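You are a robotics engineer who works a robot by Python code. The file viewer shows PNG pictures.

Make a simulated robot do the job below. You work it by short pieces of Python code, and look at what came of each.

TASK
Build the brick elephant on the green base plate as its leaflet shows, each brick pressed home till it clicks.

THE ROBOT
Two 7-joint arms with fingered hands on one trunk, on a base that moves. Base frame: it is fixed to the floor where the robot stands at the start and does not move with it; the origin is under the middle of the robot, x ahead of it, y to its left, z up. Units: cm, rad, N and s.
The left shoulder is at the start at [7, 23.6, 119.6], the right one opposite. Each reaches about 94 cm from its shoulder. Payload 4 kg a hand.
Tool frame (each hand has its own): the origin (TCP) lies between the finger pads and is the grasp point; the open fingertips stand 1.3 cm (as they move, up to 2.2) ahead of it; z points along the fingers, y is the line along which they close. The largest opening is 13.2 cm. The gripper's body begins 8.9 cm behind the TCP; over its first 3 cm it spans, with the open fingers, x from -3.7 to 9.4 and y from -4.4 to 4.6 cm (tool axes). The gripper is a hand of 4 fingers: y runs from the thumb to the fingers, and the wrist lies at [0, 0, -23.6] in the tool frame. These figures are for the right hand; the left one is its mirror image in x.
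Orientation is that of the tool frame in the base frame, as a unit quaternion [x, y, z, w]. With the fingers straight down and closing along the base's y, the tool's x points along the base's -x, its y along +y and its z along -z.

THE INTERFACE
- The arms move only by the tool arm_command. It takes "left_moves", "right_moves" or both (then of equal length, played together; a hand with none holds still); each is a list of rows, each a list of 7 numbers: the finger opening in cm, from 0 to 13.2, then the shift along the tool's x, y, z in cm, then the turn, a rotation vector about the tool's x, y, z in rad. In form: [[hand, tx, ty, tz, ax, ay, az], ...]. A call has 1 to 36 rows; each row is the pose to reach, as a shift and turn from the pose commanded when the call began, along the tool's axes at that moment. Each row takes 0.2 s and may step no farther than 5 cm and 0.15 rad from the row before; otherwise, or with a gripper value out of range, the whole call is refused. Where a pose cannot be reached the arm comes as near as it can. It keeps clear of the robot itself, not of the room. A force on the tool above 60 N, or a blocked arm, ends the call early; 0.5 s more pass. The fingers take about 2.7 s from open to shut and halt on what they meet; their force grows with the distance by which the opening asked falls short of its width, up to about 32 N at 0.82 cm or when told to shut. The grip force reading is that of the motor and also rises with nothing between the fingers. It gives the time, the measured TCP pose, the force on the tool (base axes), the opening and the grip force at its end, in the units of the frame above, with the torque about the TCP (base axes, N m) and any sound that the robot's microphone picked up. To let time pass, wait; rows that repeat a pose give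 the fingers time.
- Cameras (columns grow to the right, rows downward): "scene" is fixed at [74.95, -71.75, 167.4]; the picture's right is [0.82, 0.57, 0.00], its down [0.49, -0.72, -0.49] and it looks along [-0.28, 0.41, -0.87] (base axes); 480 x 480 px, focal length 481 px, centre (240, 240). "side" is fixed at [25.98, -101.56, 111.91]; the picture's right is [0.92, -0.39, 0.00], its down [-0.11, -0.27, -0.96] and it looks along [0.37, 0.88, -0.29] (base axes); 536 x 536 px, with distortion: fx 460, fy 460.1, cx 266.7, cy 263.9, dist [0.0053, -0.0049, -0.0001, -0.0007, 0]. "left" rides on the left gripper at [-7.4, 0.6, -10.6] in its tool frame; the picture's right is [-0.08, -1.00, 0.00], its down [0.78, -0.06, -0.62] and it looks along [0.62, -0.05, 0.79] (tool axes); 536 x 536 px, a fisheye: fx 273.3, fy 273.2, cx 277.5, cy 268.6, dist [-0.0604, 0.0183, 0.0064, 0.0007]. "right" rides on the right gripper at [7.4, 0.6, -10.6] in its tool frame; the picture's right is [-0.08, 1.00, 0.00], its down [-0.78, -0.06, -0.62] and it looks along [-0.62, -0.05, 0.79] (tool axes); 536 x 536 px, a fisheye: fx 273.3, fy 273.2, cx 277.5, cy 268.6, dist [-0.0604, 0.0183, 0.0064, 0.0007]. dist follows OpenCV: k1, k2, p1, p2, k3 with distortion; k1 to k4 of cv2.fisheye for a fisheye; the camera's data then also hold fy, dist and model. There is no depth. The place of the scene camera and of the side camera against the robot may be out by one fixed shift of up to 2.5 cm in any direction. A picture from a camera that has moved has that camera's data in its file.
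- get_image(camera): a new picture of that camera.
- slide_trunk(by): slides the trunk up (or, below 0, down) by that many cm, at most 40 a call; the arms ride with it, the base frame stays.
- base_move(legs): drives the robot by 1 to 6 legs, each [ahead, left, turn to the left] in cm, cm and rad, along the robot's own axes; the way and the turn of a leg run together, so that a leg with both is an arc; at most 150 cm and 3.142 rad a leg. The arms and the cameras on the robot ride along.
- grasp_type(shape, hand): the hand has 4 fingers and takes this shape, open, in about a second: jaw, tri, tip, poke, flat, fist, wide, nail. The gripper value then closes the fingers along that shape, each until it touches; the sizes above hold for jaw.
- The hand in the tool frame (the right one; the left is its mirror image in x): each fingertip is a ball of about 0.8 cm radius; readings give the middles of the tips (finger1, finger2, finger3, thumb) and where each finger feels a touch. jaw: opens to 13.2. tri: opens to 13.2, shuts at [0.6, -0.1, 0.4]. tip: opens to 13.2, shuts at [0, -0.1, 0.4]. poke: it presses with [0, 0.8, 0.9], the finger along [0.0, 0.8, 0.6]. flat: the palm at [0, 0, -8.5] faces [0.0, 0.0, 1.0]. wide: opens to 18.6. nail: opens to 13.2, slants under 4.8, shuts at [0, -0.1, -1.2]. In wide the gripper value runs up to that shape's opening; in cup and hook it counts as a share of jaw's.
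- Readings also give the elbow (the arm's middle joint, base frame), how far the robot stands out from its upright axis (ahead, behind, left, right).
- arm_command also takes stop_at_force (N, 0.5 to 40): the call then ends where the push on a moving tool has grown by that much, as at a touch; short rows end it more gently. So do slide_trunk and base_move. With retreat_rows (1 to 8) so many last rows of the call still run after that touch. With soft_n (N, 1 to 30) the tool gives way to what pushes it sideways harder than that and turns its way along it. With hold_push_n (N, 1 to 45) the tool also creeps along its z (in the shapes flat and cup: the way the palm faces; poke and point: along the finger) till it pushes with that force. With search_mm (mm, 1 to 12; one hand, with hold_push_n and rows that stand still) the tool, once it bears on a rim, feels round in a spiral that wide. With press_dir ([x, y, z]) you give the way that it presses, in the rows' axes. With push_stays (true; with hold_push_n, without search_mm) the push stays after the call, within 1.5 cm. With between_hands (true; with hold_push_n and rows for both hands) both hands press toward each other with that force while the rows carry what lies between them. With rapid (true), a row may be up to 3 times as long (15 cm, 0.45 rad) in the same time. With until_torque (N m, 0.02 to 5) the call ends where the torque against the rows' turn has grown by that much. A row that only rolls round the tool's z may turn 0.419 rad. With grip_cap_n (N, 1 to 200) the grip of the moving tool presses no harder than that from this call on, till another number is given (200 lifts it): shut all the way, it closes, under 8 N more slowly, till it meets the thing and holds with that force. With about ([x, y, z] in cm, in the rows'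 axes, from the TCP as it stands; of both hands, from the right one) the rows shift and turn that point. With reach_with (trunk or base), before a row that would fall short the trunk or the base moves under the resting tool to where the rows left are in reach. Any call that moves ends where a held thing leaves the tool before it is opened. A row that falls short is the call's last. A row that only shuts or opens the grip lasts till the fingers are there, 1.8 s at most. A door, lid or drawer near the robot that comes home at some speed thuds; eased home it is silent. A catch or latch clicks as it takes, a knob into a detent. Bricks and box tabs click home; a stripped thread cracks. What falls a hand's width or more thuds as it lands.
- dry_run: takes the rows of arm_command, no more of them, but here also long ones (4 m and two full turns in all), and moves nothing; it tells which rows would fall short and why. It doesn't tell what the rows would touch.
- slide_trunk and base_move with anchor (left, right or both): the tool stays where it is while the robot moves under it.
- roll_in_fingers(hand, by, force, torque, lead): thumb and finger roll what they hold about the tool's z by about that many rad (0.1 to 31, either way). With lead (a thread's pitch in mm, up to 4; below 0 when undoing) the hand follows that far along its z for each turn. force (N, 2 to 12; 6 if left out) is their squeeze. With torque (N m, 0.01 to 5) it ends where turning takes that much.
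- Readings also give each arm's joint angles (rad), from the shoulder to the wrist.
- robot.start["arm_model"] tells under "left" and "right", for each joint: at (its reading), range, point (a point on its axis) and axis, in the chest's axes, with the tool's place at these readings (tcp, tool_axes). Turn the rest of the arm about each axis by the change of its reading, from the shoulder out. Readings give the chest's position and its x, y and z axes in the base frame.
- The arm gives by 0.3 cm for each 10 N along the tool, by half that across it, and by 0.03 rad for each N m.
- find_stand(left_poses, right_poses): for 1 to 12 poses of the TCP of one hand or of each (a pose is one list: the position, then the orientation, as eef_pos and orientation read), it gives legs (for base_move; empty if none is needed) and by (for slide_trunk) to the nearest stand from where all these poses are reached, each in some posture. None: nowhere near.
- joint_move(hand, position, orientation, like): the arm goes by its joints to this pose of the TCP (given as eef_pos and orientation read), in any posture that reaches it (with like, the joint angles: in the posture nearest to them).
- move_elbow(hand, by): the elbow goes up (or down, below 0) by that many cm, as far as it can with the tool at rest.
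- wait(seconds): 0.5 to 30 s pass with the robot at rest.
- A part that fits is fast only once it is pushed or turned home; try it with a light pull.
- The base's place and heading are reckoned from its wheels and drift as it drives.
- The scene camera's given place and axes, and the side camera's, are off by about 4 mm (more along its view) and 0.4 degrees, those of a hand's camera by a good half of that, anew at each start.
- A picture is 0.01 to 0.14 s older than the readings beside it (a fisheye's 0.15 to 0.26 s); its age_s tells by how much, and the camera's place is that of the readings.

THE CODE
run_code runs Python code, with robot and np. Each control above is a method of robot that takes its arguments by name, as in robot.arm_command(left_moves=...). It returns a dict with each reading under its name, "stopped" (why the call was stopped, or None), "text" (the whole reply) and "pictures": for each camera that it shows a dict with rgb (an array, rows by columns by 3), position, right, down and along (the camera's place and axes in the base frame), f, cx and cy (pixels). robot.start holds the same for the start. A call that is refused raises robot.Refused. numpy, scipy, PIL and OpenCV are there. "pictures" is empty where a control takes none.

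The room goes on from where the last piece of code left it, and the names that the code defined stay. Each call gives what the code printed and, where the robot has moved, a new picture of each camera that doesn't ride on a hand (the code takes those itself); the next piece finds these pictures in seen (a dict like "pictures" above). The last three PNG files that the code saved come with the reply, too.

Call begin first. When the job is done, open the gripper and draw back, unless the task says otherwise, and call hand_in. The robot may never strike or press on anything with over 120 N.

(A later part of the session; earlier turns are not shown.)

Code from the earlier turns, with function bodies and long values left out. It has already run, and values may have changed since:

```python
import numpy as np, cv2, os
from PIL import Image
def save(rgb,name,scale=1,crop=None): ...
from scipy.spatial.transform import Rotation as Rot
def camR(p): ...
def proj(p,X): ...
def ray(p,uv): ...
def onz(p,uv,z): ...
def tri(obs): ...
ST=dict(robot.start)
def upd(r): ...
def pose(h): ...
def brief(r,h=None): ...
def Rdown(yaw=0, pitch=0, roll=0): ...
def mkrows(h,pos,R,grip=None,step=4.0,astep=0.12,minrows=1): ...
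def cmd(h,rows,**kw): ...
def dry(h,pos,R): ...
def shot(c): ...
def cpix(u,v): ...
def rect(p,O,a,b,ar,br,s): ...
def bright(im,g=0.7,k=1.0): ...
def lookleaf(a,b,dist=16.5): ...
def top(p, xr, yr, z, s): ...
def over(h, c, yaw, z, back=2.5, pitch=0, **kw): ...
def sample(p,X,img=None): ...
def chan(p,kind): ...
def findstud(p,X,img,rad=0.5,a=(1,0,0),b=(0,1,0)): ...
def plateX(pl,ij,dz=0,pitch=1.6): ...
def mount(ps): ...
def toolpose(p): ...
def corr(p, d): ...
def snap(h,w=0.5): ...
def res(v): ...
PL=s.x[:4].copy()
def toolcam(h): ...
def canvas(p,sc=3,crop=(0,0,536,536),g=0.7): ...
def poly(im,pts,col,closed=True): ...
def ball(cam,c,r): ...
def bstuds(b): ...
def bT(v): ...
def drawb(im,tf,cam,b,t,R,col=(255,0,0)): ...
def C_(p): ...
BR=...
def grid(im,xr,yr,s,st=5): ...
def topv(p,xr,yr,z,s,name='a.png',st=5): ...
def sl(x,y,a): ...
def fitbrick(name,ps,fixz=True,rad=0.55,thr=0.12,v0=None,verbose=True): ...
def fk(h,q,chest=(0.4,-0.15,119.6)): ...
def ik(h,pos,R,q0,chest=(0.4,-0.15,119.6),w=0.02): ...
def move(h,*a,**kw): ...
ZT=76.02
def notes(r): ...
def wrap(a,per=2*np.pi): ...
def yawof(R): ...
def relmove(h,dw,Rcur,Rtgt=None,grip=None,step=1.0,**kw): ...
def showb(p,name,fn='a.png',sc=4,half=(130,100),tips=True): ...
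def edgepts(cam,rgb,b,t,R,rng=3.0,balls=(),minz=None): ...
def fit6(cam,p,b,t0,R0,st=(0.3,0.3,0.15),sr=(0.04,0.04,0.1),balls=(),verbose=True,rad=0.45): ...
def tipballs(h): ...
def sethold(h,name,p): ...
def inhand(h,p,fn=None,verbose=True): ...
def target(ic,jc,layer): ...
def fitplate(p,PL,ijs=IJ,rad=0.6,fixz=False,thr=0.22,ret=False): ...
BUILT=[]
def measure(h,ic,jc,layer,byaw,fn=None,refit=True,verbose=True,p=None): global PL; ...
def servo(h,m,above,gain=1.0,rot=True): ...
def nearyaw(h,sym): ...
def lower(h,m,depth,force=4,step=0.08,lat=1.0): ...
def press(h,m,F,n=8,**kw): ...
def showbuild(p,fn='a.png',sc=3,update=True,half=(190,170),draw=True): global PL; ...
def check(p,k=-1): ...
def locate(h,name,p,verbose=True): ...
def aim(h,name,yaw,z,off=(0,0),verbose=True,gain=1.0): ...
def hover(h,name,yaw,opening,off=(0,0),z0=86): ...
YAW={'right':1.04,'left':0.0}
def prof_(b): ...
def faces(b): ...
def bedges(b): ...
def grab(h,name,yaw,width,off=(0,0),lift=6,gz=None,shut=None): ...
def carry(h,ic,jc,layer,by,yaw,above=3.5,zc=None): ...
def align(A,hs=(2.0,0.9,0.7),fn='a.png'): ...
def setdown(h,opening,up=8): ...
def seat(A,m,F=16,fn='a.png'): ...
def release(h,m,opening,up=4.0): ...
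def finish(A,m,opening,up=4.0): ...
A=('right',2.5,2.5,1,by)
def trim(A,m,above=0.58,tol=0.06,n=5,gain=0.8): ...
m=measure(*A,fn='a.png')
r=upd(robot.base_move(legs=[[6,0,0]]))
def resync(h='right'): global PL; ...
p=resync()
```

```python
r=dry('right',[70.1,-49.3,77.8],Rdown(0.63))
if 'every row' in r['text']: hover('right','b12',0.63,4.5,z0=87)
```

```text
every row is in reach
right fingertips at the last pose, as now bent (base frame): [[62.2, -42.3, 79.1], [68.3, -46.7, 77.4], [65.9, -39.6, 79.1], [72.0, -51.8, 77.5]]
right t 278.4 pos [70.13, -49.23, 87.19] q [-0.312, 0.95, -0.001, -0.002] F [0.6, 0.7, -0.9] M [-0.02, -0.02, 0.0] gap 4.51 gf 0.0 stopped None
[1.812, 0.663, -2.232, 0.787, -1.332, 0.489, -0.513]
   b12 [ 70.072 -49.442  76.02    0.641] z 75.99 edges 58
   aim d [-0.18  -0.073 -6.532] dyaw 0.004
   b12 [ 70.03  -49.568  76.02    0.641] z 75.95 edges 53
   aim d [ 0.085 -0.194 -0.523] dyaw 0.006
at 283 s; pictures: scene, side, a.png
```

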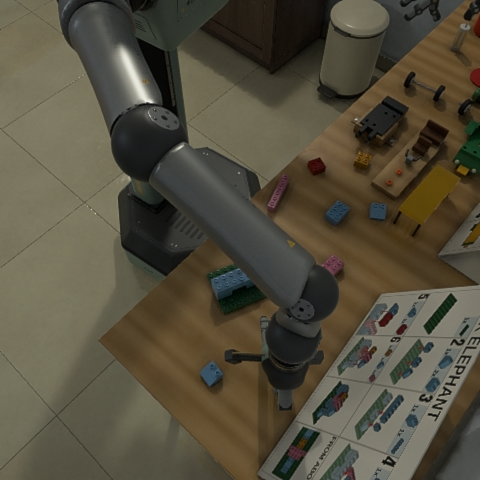

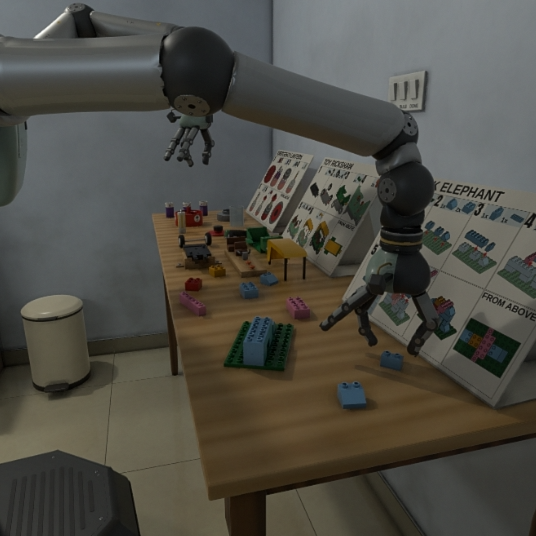

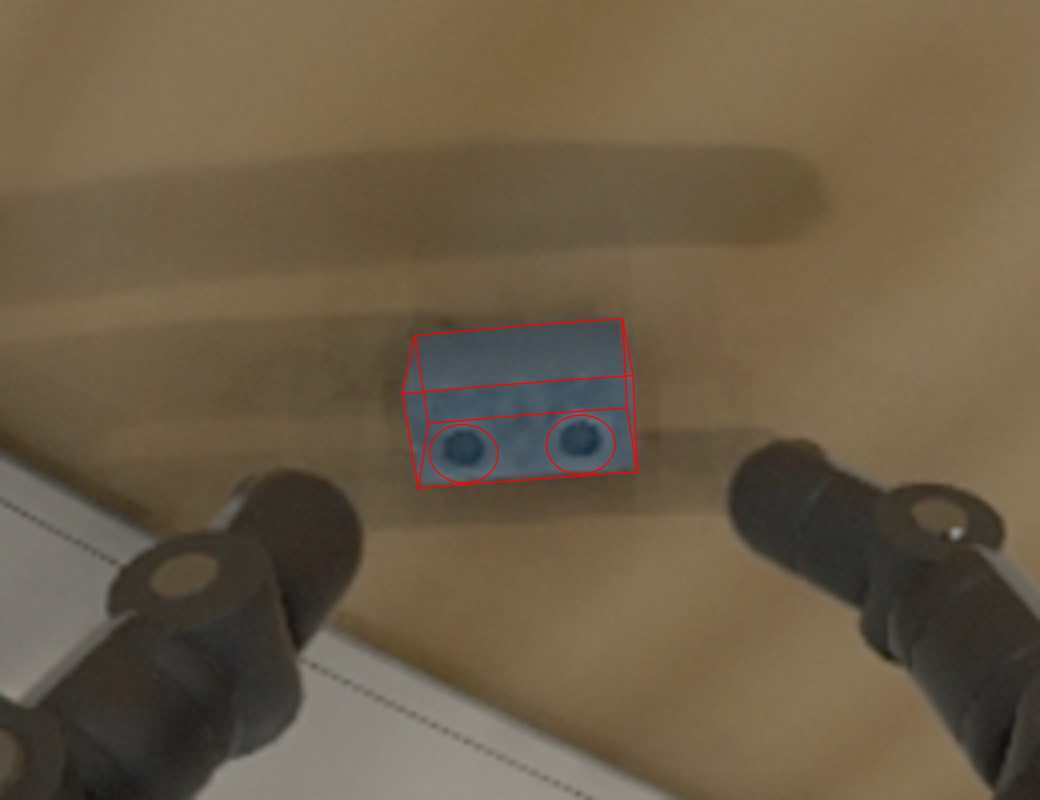

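```python
aim('right','b12',0.63,ZT+3.5)
grab('right','b12',0.63,3.2,lift=7,gz=1.75)
Image.open('a.png').save('c.png')
carry('right',7,2.5,1,0,PL[3])
by=nearyaw('right',np.pi); A=('right',7,2.5,1,by)
m=align(A,hs=(2.5,1.0,0.7)); m=trim(A,m)
```

```text
b12 [ 70.127 -49.551  76.02    0.638] z 76.0 edges 55
   aim d [ 0.099 -0.191 -0.733] dyaw -0.006
   b12 [ 70.037 -49.594  76.02    0.64 ] z 75.94 edges 54
   aim d [ 0.017 -0.104 -0.809] dyaw 0.004
   b12 [ 69.996 -49.6    76.02    0.638] z 75.95 edges 53
   aim d [ 0.088  0.174 -0.817] dyaw 0.003
  grip point in tool [ 0.077 -0.017  1.749] F [-0.09, 0.01, 0.05]
right t 288.9 pos [70.03, -49.62, 77.57] q [-0.316, 0.949, 0.001, 0.0] F [-0.7, -0.1, -0.3] M [-0.04, 0.0, 0.01] gap 2.84 gf 30.1 stopped None
  >> right_touch: [-, [-0.04, 1.63, 0.37], -, [-0.09, -1.59, 0.3]]
[[2.33, 8.7, -0.01], [0.01, 1.99, 0.42], [-2.29, 8.85, -0.12], [0.04, -2.19, 0.21]]
right t 290.8 pos [70.22, -49.58, 84.74] q [-0.316, 0.949, 0.001, 0.0] F [-0.2, -0.3, 0.0] M [-0.01, -0.02, -0.02] gap 2.84 gf 29.7 stopped None
  fit6 t [ 0.004 -0.055  1.824] drot [ 0.028 -0.005  0.001] studs 2 edges 30 rms 0.47 sd [0.035 0.008 0.056 0.009 0.008 0.012]
  in hand: up axis in tool [ 0.004  0.03  -1.   ] x axis [-1.    -0.006 -0.004]
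right t 294.1 pos [56.14, -31.44, 85.23] q [-0.491, 0.871, 0.0, -0.002] F [0.7, -0.5, -0.4] M [0.01, 0.0, 0.0] gap 2.84 gf 29.3 stopped None
  >> right_touch: [-, [0.0, 1.46, 0.47], -, [0.06, -1.57, 0.27]]
[1.92, 0.927, -2.073, 1.871, -1.3, 0.131, -0.115]
  err(i,j,z) [-0.065 -0.135  4.784] rot [-0.022  0.035  0.027] | plate [-0.054 -0.034  0.093 -0.003] 31 0.13 | in hand [ 0.121 -0.03   1.801] F [0.04, 0.16, -0.53]
  err(i,j,z) [0.114 0.096 2.447] rot [-0.003 -0.027 -0.019] | plate [ 0.03  -0.153 -0.014 -0.002] 27 0.2 | in hand [ 0.047 -0.037  1.804] F [-0.13, -0.37, -0.19]
  err(i,j,z) [0.042 0.055 1.056] rot [-0.001 -0.02  -0.012] | plate [ 0.05   0.034 -0.08  -0.   ] 22 0.14 | in hand [ 0.022 -0.042  1.798] F [0.11, 0.48, 0.09]
  err(i,j,z) [-0.035  0.023  0.75 ] rot [ 0.002 -0.002  0.012] | plate [-0.018  0.076 -0.021 -0.002] 19 0.15 | in hand [ 0.051 -0.038  1.765] F [-0.29, 0.04, -0.04]
  err(i,j,z) [0.048 0.021 0.549] rot [ 0.003 -0.004  0.01 ] | plate [-0.029 -0.014  0.047 -0.002] 18 0.14 | in hand [ 0.045 -0.044  1.773] F [-0.1, 0.41, -0.01]
at 299 s; pictures: scene, side, c.png, a.png
```

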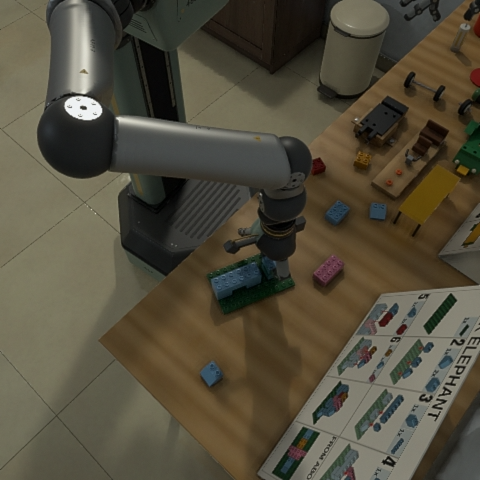

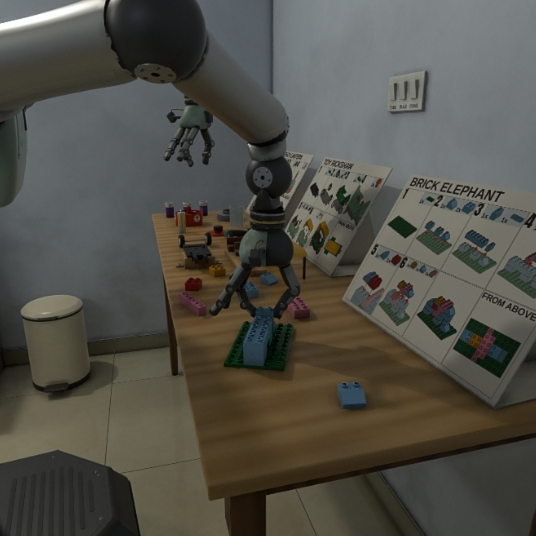

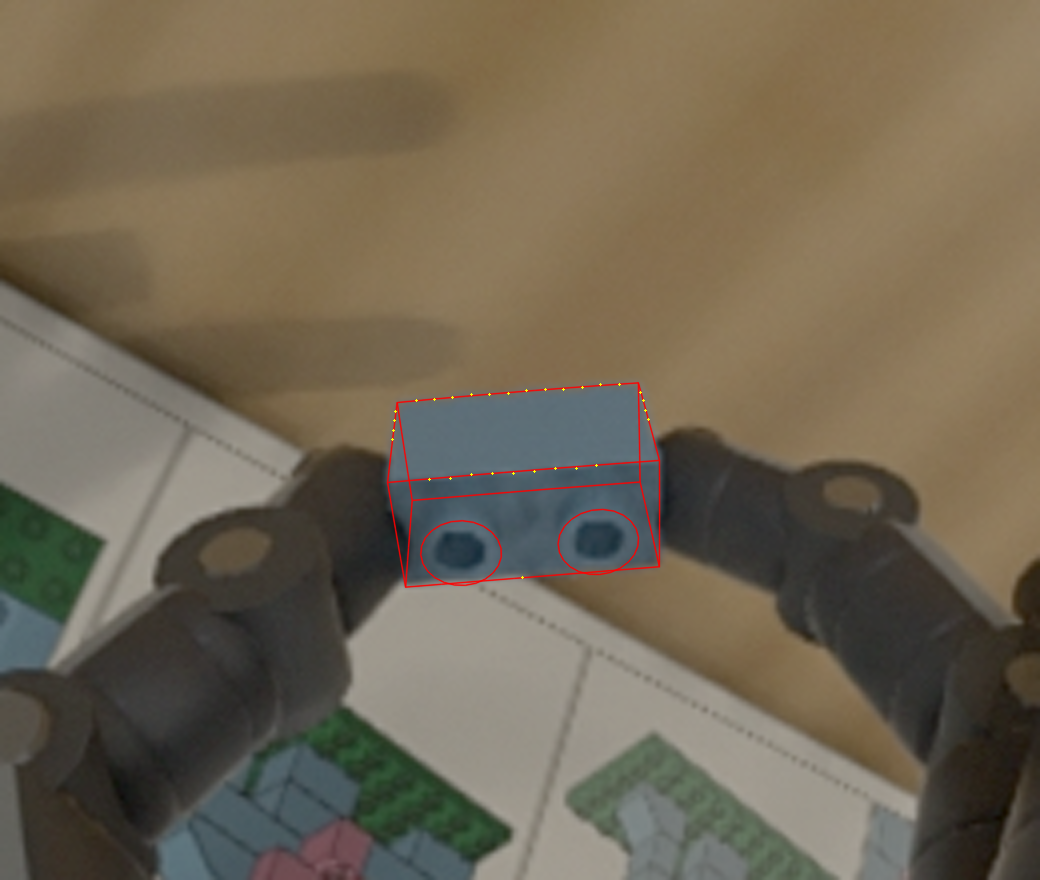

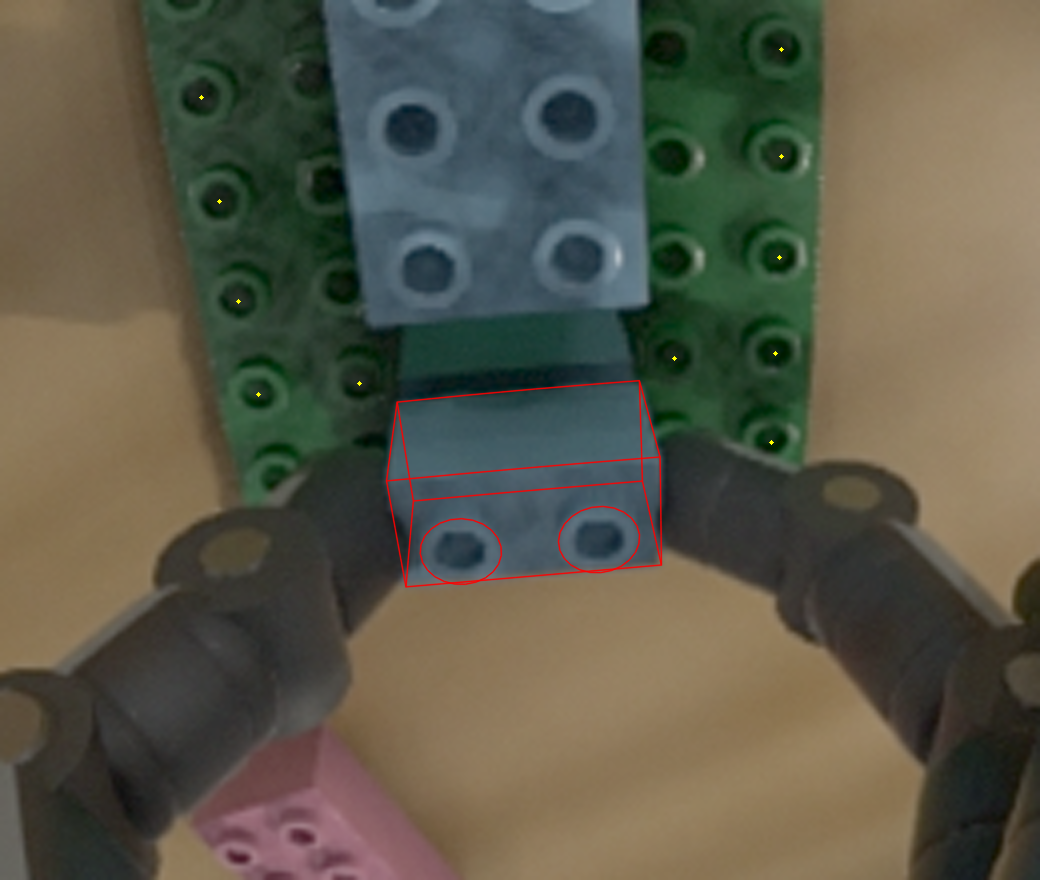

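```python
m,heard=seat(A,m,13); print(heard, ST['right_fingertips'])
if heard and 'click' in str(heard): finish(A,m,4.5)
```

```text
right t 301.3 pos [56.15, -31.47, 80.53] q [-0.492, 0.871, 0.009, -0.013] F [-0.1, 0.3, -0.7] M [-0.01, 0.04, -0.04] gap 2.84 gf 29.2 stopped stopped in row 7 (right hand): the force on the tool changed by as much as was asked; the commanded pose now lies on the row's line, as far along as the tool got
  >> right_touch: [-, [0.02, 1.55, 0.38], -, [0.0, -1.6, 0.33]]
  >> stopped in row 7 (right hand): the force on the tool changed by as much as was asked; the commanded pose now lies on the row's line, as far along as the tool got
  err(i,j,z) [0.023 0.017 0.289] rot [0.004 0.003 0.011] | plate [-0.048 -0.223 -0.021 -0.003] 18 0.2 | in hand [ 0.051 -0.04   1.768] F [-0.39, -0.53, -0.03]
right t 303.9 pos [56.11, -31.55, 80.29] q [-0.491, 0.871, 0.006, -0.012] F [-1.6, -2.1, 10.7] M [-0.03, 0.0, -0.02] gap 2.88 gf 30.8 stopped None
  >> right_touch: [-, [-0.04, 1.45, 0.41], -, [-0.04, -1.52, 0.36]]
  >> heard: click
  mean F [-1.22, -1.52, 10.45]
  err(i,j,z) [-0.048 -0.012 -0.001] rot [-0.005  0.004 -0.005] | plate [ 0.007 -0.078 -0.067 -0.004] 18 0.16 | in hand [ 0.111 -0.046  1.656] F [-2.04, -1.31, 11.98]
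click [[2.24, 8.74, 0.01], [0.01, 1.99, 0.42], [-2.29, 7.66, 0.38], [0.06, -2.18, 0.24]]
  eased F [0.0, -2.3, 8.8]
  eased F [0.4, -0.6, 2.5]
  open F [-0.4, 0.2, -0.4] 4.49
right t 308.8 pos [56.2, -31.58, 84.16] q [-0.492, 0.87, 0.009, -0.012] F [-0.3, 0.0, 0.3] M [0.01, 0.0, 0.05] gap 4.49 gf 0.0 stopped None
  plate [ 54.019 -34.886  76.943   1.021] [-0.066 -0.021 -0.049 -0.003] 29 0.14
  check b12 [-0.011 -0.029  0.037] [-0.014 -0.008  0.004]
at 309 s; pictures: scene, side, a.png, b.png
```

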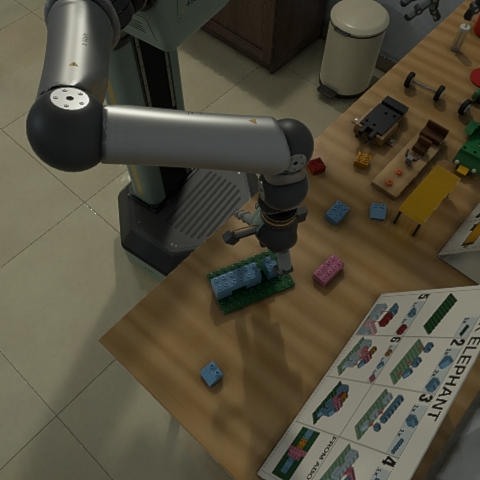

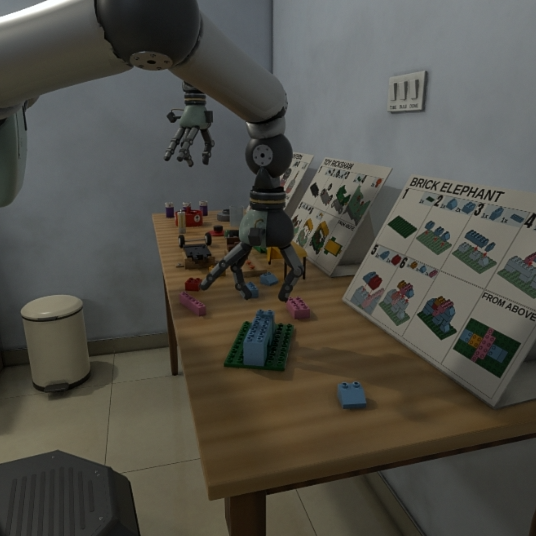

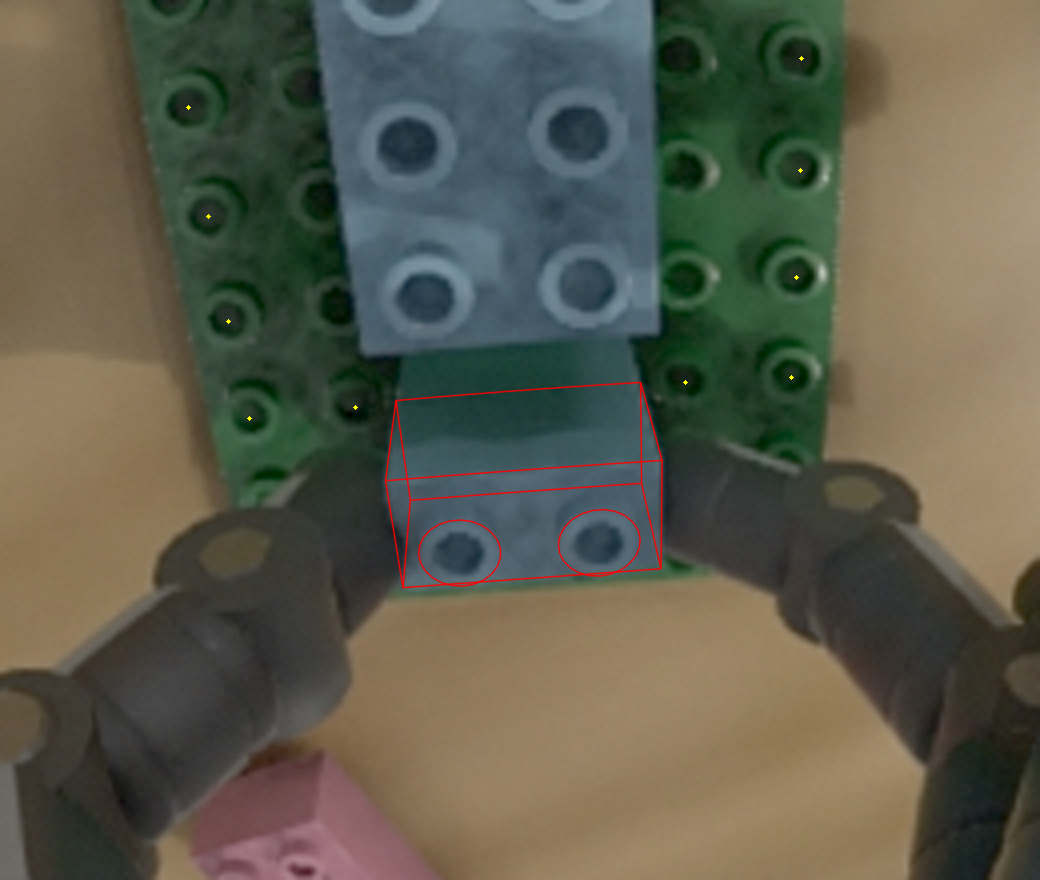

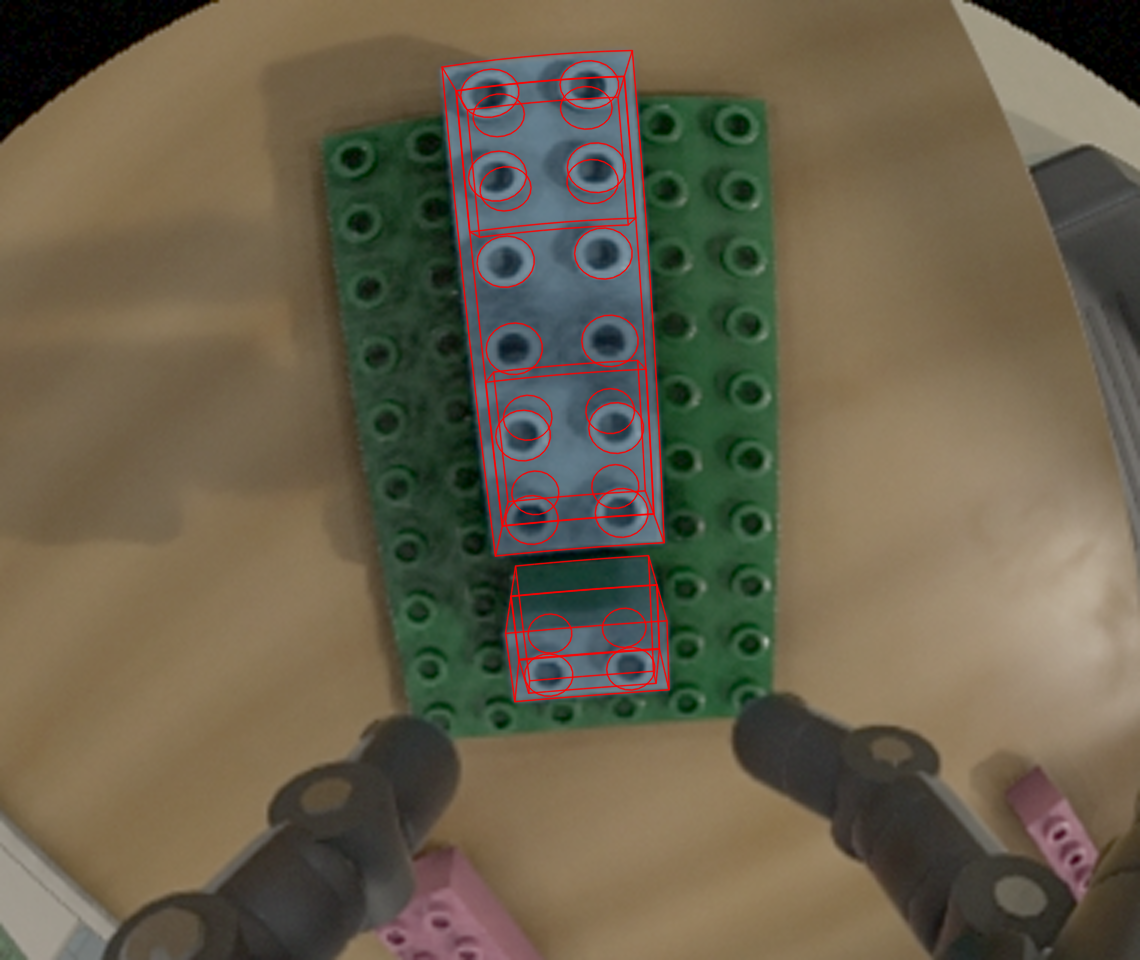

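```python
move('right',[54,-28,88],Rdown(1.3)); YAW['right']=1.3
r=dry('right',[47.4,-13.8,87],Rdown(1.76)); r2=dry('right',[47.4,-13.8,77.9],Rdown(1.76))
if 'every row' in r['text'] and 'every row' in r2['text']: hover('right','p16',1.76,3.0,z0=87)
```

```text
right t 310.3 pos [53.83, -27.8, 88.13] q [-0.606, 0.795, -0.002, -0.001] F [0.7, 0.3, -0.2] M [0.01, -0.01, 0.05] gap 4.49 gf 0.1 stopped None
every row is in reach
right fingertips at the last pose, as now bent (base frame): [[37.9, -18.0, 88.2], [44.6, -14.4, 86.3], [37.1, -13.4, 88.1], [50.8, -13.2, 86.5]]
every row is in reach
right fingertips at the last pose, as now bent (base frame): [[37.9, -18.0, 79.1], [44.6, -14.4, 77.2], [37.1, -13.4, 79.0], [50.8, -13.2, 77.4]]
right t 311.7 pos [47.74, -13.71, 86.83] q [0.771, -0.637, 0.001, 0.0] F [-0.2, -0.1, -0.5] M [0.0, 0.0, -0.01] gap 2.93 gf 0.0 stopped None
[1.95, 0.579, -1.991, 2.197, -1.222, 0.131, -0.183]
   p16 [ 47.272 -13.49   76.02    0.189] z 75.95 edges 100
   aim d [-0.564  0.114 -6.167] dyaw -0.001
   p16 [ 47.292 -13.554  76.02    0.187] z 75.85 edges 103
   aim d [ 0.187 -0.126 -0.749] dyaw -0.002
at 315 s; pictures: scene, side, a.png
```

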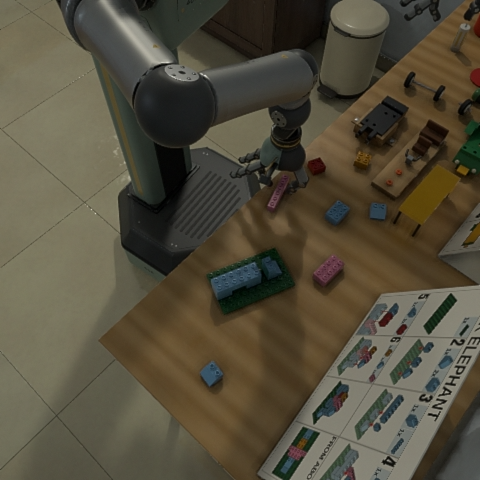

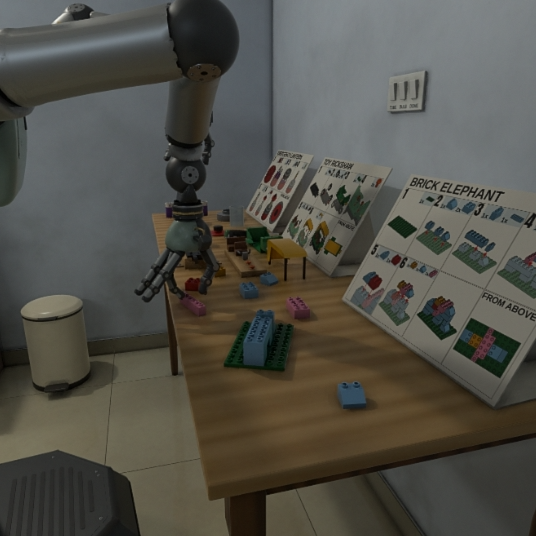

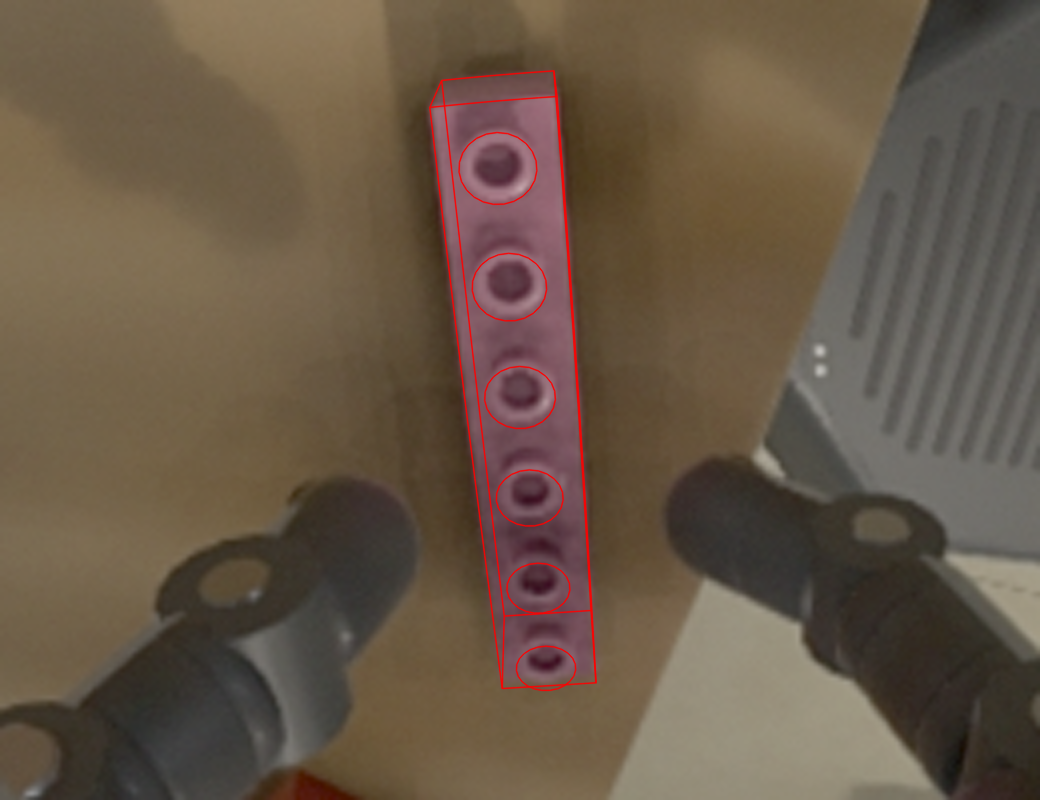

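```python
aim('right','p16',1.76,ZT+3.5)
grab('right','p16',1.76,1.6,lift=8,gz=1.93)
```

```text
p16 [ 47.34  -13.547  76.02    0.19 ] z 75.92 edges 102
   aim d [-0.055  0.091 -0.491] dyaw 0.007
   p16 [ 47.302 -13.522  76.02    0.189] z 75.85 edges 101
   aim d [ 0.121 -0.009 -0.917] dyaw -0.002
   p16 [ 47.294 -13.639  76.02    0.189] z 75.93 edges 100
   aim d [ 0.096 -0.062 -0.712] dyaw -0.001
  grip point in tool [-0.023 -0.131  2.006] F [-0.2, -0.21, 0.08]
right t 321.2 pos [47.1, -13.7, 77.97] q [0.772, -0.636, 0.0, 0.0] F [-0.1, -0.5, 0.0] M [-0.02, -0.02, 0.0] gap 1.59 gf 32.3 stopped None
  >> right_touch: [-, [0.02, 0.66, 0.36], -, [0.03, -0.94, 0.24]]
[[2.28, 8.76, 0.01], [0.02, 1.11, 0.33], [-2.34, 8.3, 0.19], [0.03, -1.46, 0.14]]
right t 323.4 pos [47.17, -13.64, 85.81] q [0.772, -0.636, 0.0, 0.0] F [-0.5, -0.2, -0.1] M [0.0, -0.02, -0.03] gap 1.59 gf 31.6 stopped None
  fit6 t [-0.046 -0.104  1.963] drot [ 0.028 -0.002  0.   ] studs 6 edges 84 rms 0.52 sd [0.012 0.005 0.018 0.006 0.003 0.001]
  in hand: up axis in tool [ 0.001  0.029 -1.   ] x axis [ 0.002 -1.    -0.029]
at 324 s; pictures: scene, side, a.png
```

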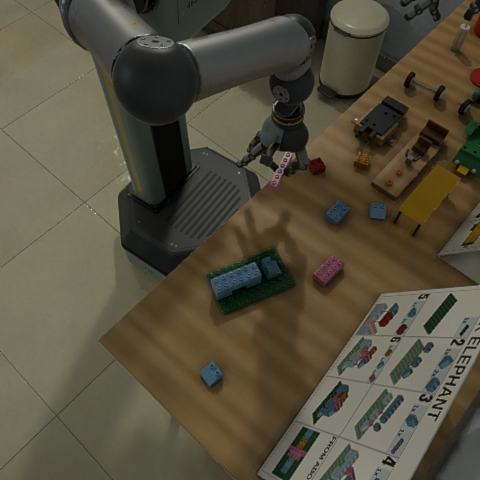

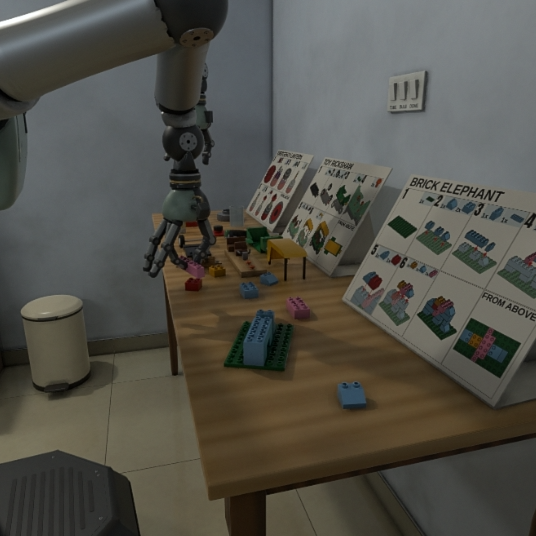

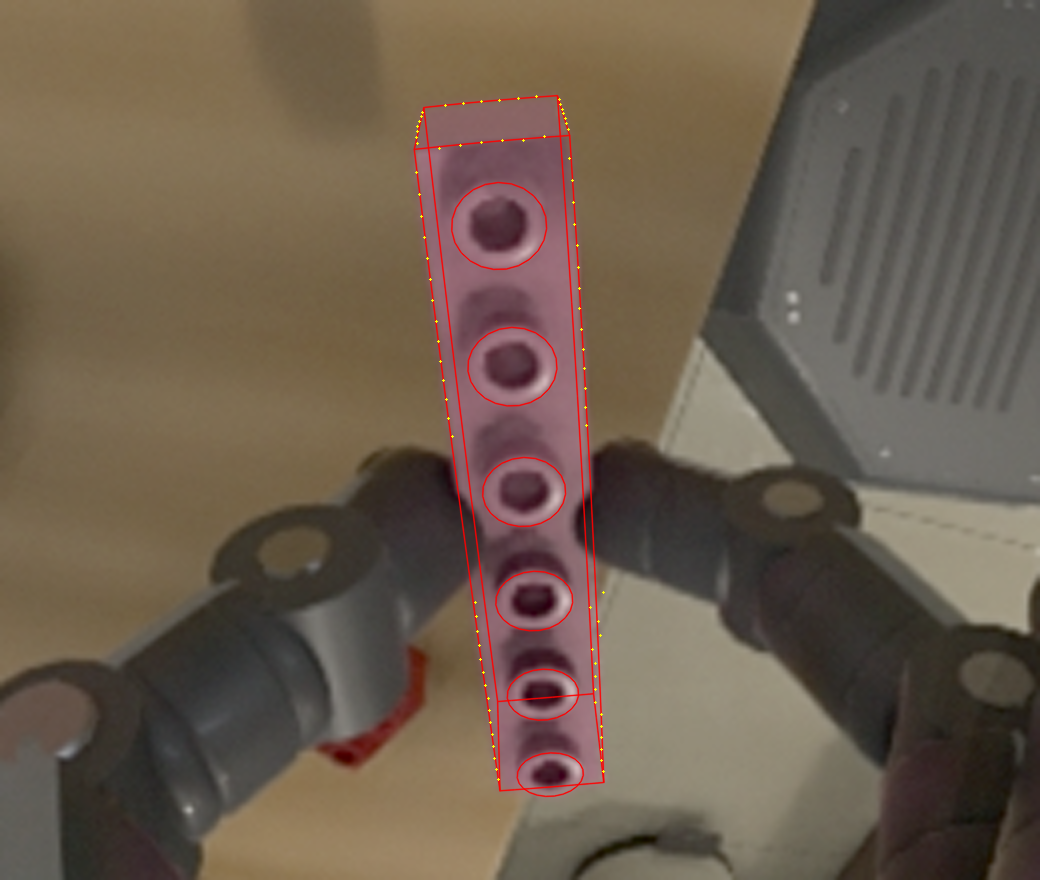

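```python
carry('right',4,2.5,2,0,PL[3]+np.pi/2)
by=nearyaw('right',np.pi); A=('right',4,2.5,2,by); print(by)
m=align(A,hs=(2.0,1.0,0.7)); m=trim(A,m)
```

```text
right t 326.2 pos [53.39, -35.69, 85.87] q [0.962, -0.273, 0.003, 0.0] F [0.0, -0.4, -0.3] M [-0.01, -0.01, 0.0] gap 1.59 gf 31.6 stopped None
  >> right_touch: [-, [0.0, 0.72, 0.35], -, [-0.01, -0.88, 0.18]]
[2.098, 1.04, -2.25, 1.962, -1.272, 0.15, -1.731]
-0.0
  err(i,j,z) [0.005 0.198 3.552] rot [-0.006 -0.027 -0.006] | plate [0.075 0.082 0.037 0.002] 20 0.07 | in hand [-0.024 -0.111  1.939] F [0.25, 0.09, 0.17]
  err(i,j,z) [ 0.055 -0.099  1.996] rot [ 0.005 -0.002  0.002] | plate [-0.024  0.037  0.005  0.002] 19 0.09 | in hand [-0.023 -0.106  1.938] F [-0.24, -0.25, -0.12]
  err(i,j,z) [-0.066 -0.024  0.976] rot [-0.003  0.002  0.003] | plate [ 0.034 -0.023 -0.046  0.004] 18 0.11 | in hand [-0.019 -0.103  1.934] F [0.07, 0.22, -0.2]
  err(i,j,z) [0.043 0.01  0.728] rot [-0.002  0.004 -0.005] | plate [0.05  0.026 0.005 0.003] 21 0.09 | in hand [-0.021 -0.099  1.936] F [-0.16, -0.04, -0.36]
  err(i,j,z) [0.013 0.037 0.627] rot [-0.     0.004 -0.005] | plate [-0.026 -0.003 -0.033  0.002] 18 0.09 | in hand [-0.022 -0.099  1.937] F [0.07, -0.17, -0.15]
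at 331 s; pictures: scene, side, a.png
```

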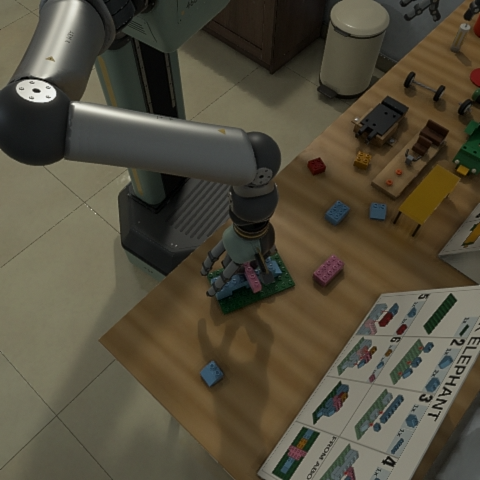

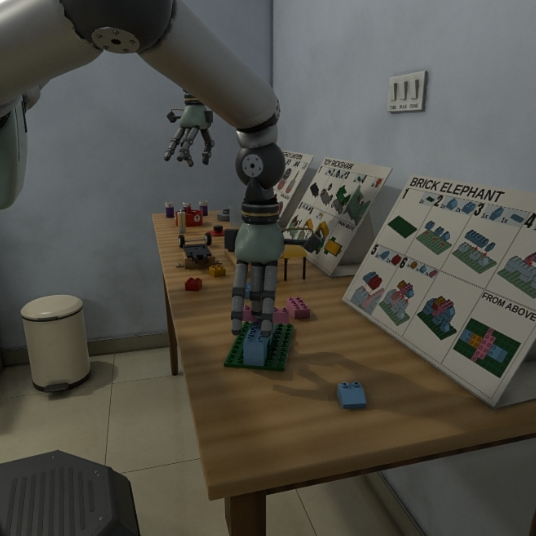

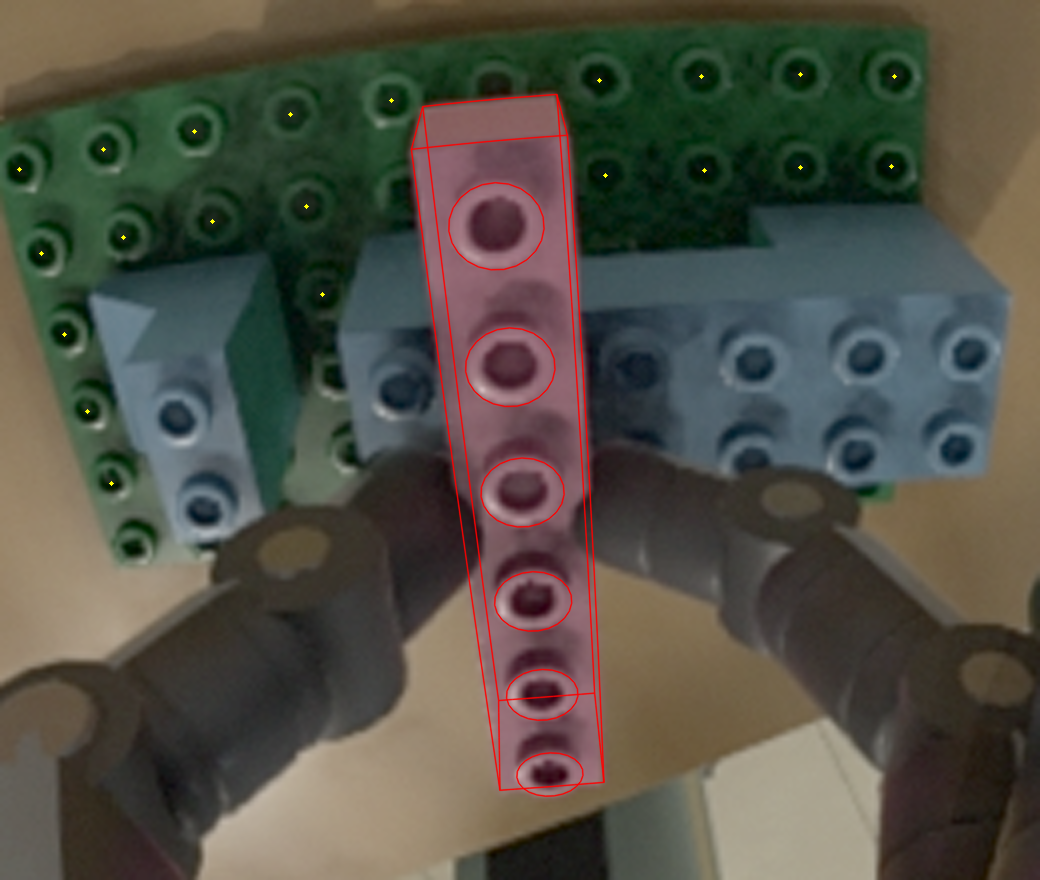

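```python
m,heard=seat(A,m,13); print(heard, ST['right_fingertips'])
if heard and 'click' in str(heard): finish(A,m,2.8)
```

```text
right t 332.7 pos [53.65, -35.53, 82.85] q [0.962, -0.273, -0.004, 0.012] F [0.1, -0.1, 1.0] M [0.0, -0.01, -0.02] gap 1.59 gf 32.0 stopped stopped in row 5 (right hand): the force on the tool changed by as much as was asked; the commanded pose now lies on the row's line, as far along as the tool got
  >> right_touch: [-, [0.03, 0.67, 0.27], -, [0.04, -0.9, 0.26]]
  >> stopped in row 5 (right hand): the force on the tool changed by as much as was asked; the commanded pose now lies on the row's line, as far along as the tool got
  err(i,j,z) [ 0.095 -0.048  0.429] rot [ 0.     0.002 -0.005] | plate [-0.001  0.034 -0.068  0.002] 20 0.09 | in hand [-0.017 -0.105  1.928] F [0.14, -0.03, 0.4]
right t 335.0 pos [53.76, -35.56, 82.56] q [0.962, -0.274, -0.003, 0.011] F [-1.4, -0.3, 13.3] M [-0.07, 0.05, -0.02] gap 1.66 gf 31.5 stopped None
  >> right_touch: [-, [0.0, 0.71, 0.33], -, [-0.01, -0.91, 0.25]]
  mean F [-1.03, 0.54, 11.16]
  err(i,j,z) [ 0.131 -0.024  0.36 ] rot [ 0.004  0.062 -0.007] | plate [ 0.165 -0.107  0.012  0.001] 19 0.11 | in hand [-0.057 -0.039  1.842] F [-1.38, -0.34, 13.76]
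None [[2.26, 8.47, 0.11], [0.02, 1.11, 0.33], [-2.33, 7.9, 0.33], [0.03, -1.46, 0.14]]
at 336 s; pictures: scene, side, a.png
```

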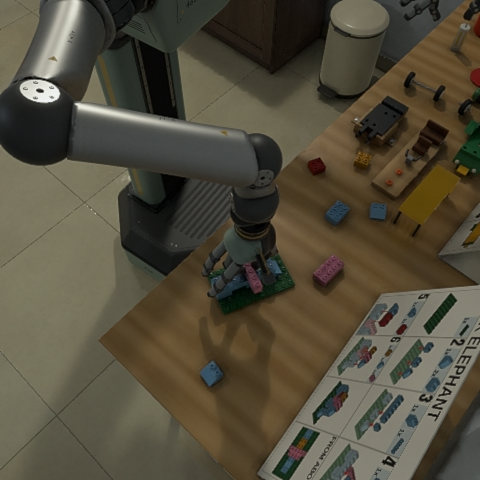

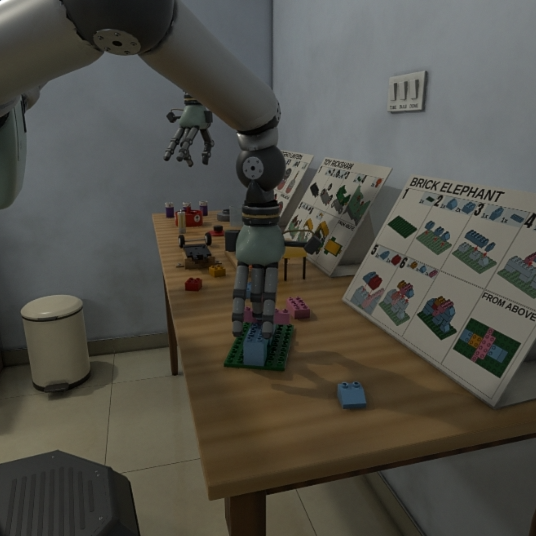

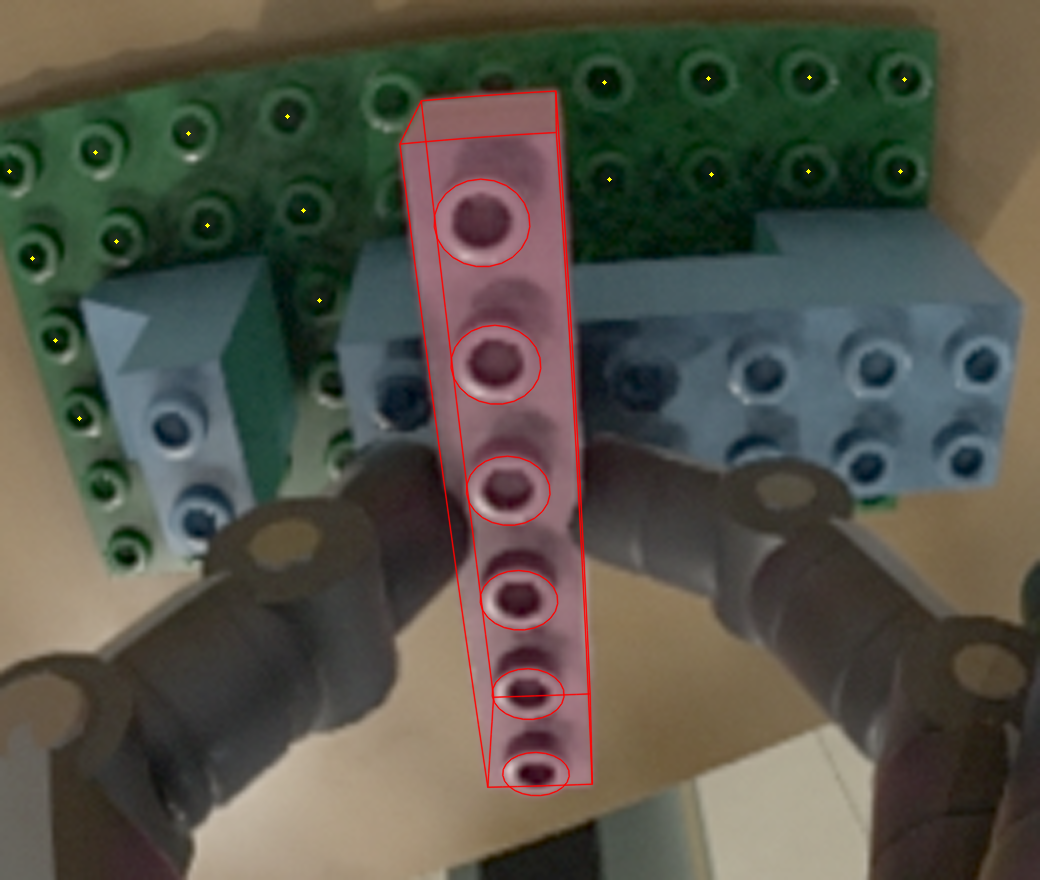

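```python
relmove('right',np.array([0,0,0.7]),m['q']['Rt'],step=0.35)
m=measure(*A); m=trim(A,m,above=0.6,tol=0.04,n=6); m=measure(*A,fn='a.png',p=m['p'])
```

```text
err(i,j,z) [ 0.014 -0.185  0.476] rot [-0.001  0.043 -0.007] | plate [ 0.081 -0.003  0.06   0.003] 19 0.1 | in hand [-0.021 -0.058  1.906] F [-0.03, -0.18, 0.07]
  err(i,j,z) [0.125 0.028 0.633] rot [ 0.001 -0.001  0.003] | plate [ 0.053 -0.006  0.112  0.001] 19 0.12 | in hand [-0.017 -0.055  1.901] F [-0.02, -0.13, -0.26]
  err(i,j,z) [ 0.035 -0.021  0.546] rot [ 0.002 -0.002  0.004] | plate [ 0.104 -0.117 -0.041  0.   ] 19 0.09 | in hand [-0.014 -0.059  1.898] F [-0.3, 0.1, -0.25]
  err(i,j,z) [ 0.035 -0.021  0.546] rot [ 0.002 -0.002  0.004] | plate [ 0.104 -0.117 -0.041  0.   ] 19 0.09 | in hand [-0.014 -0.059  1.898] F [-0.3, 0.1, -0.25]
at 339 s; pictures: scene, side, a.png
```

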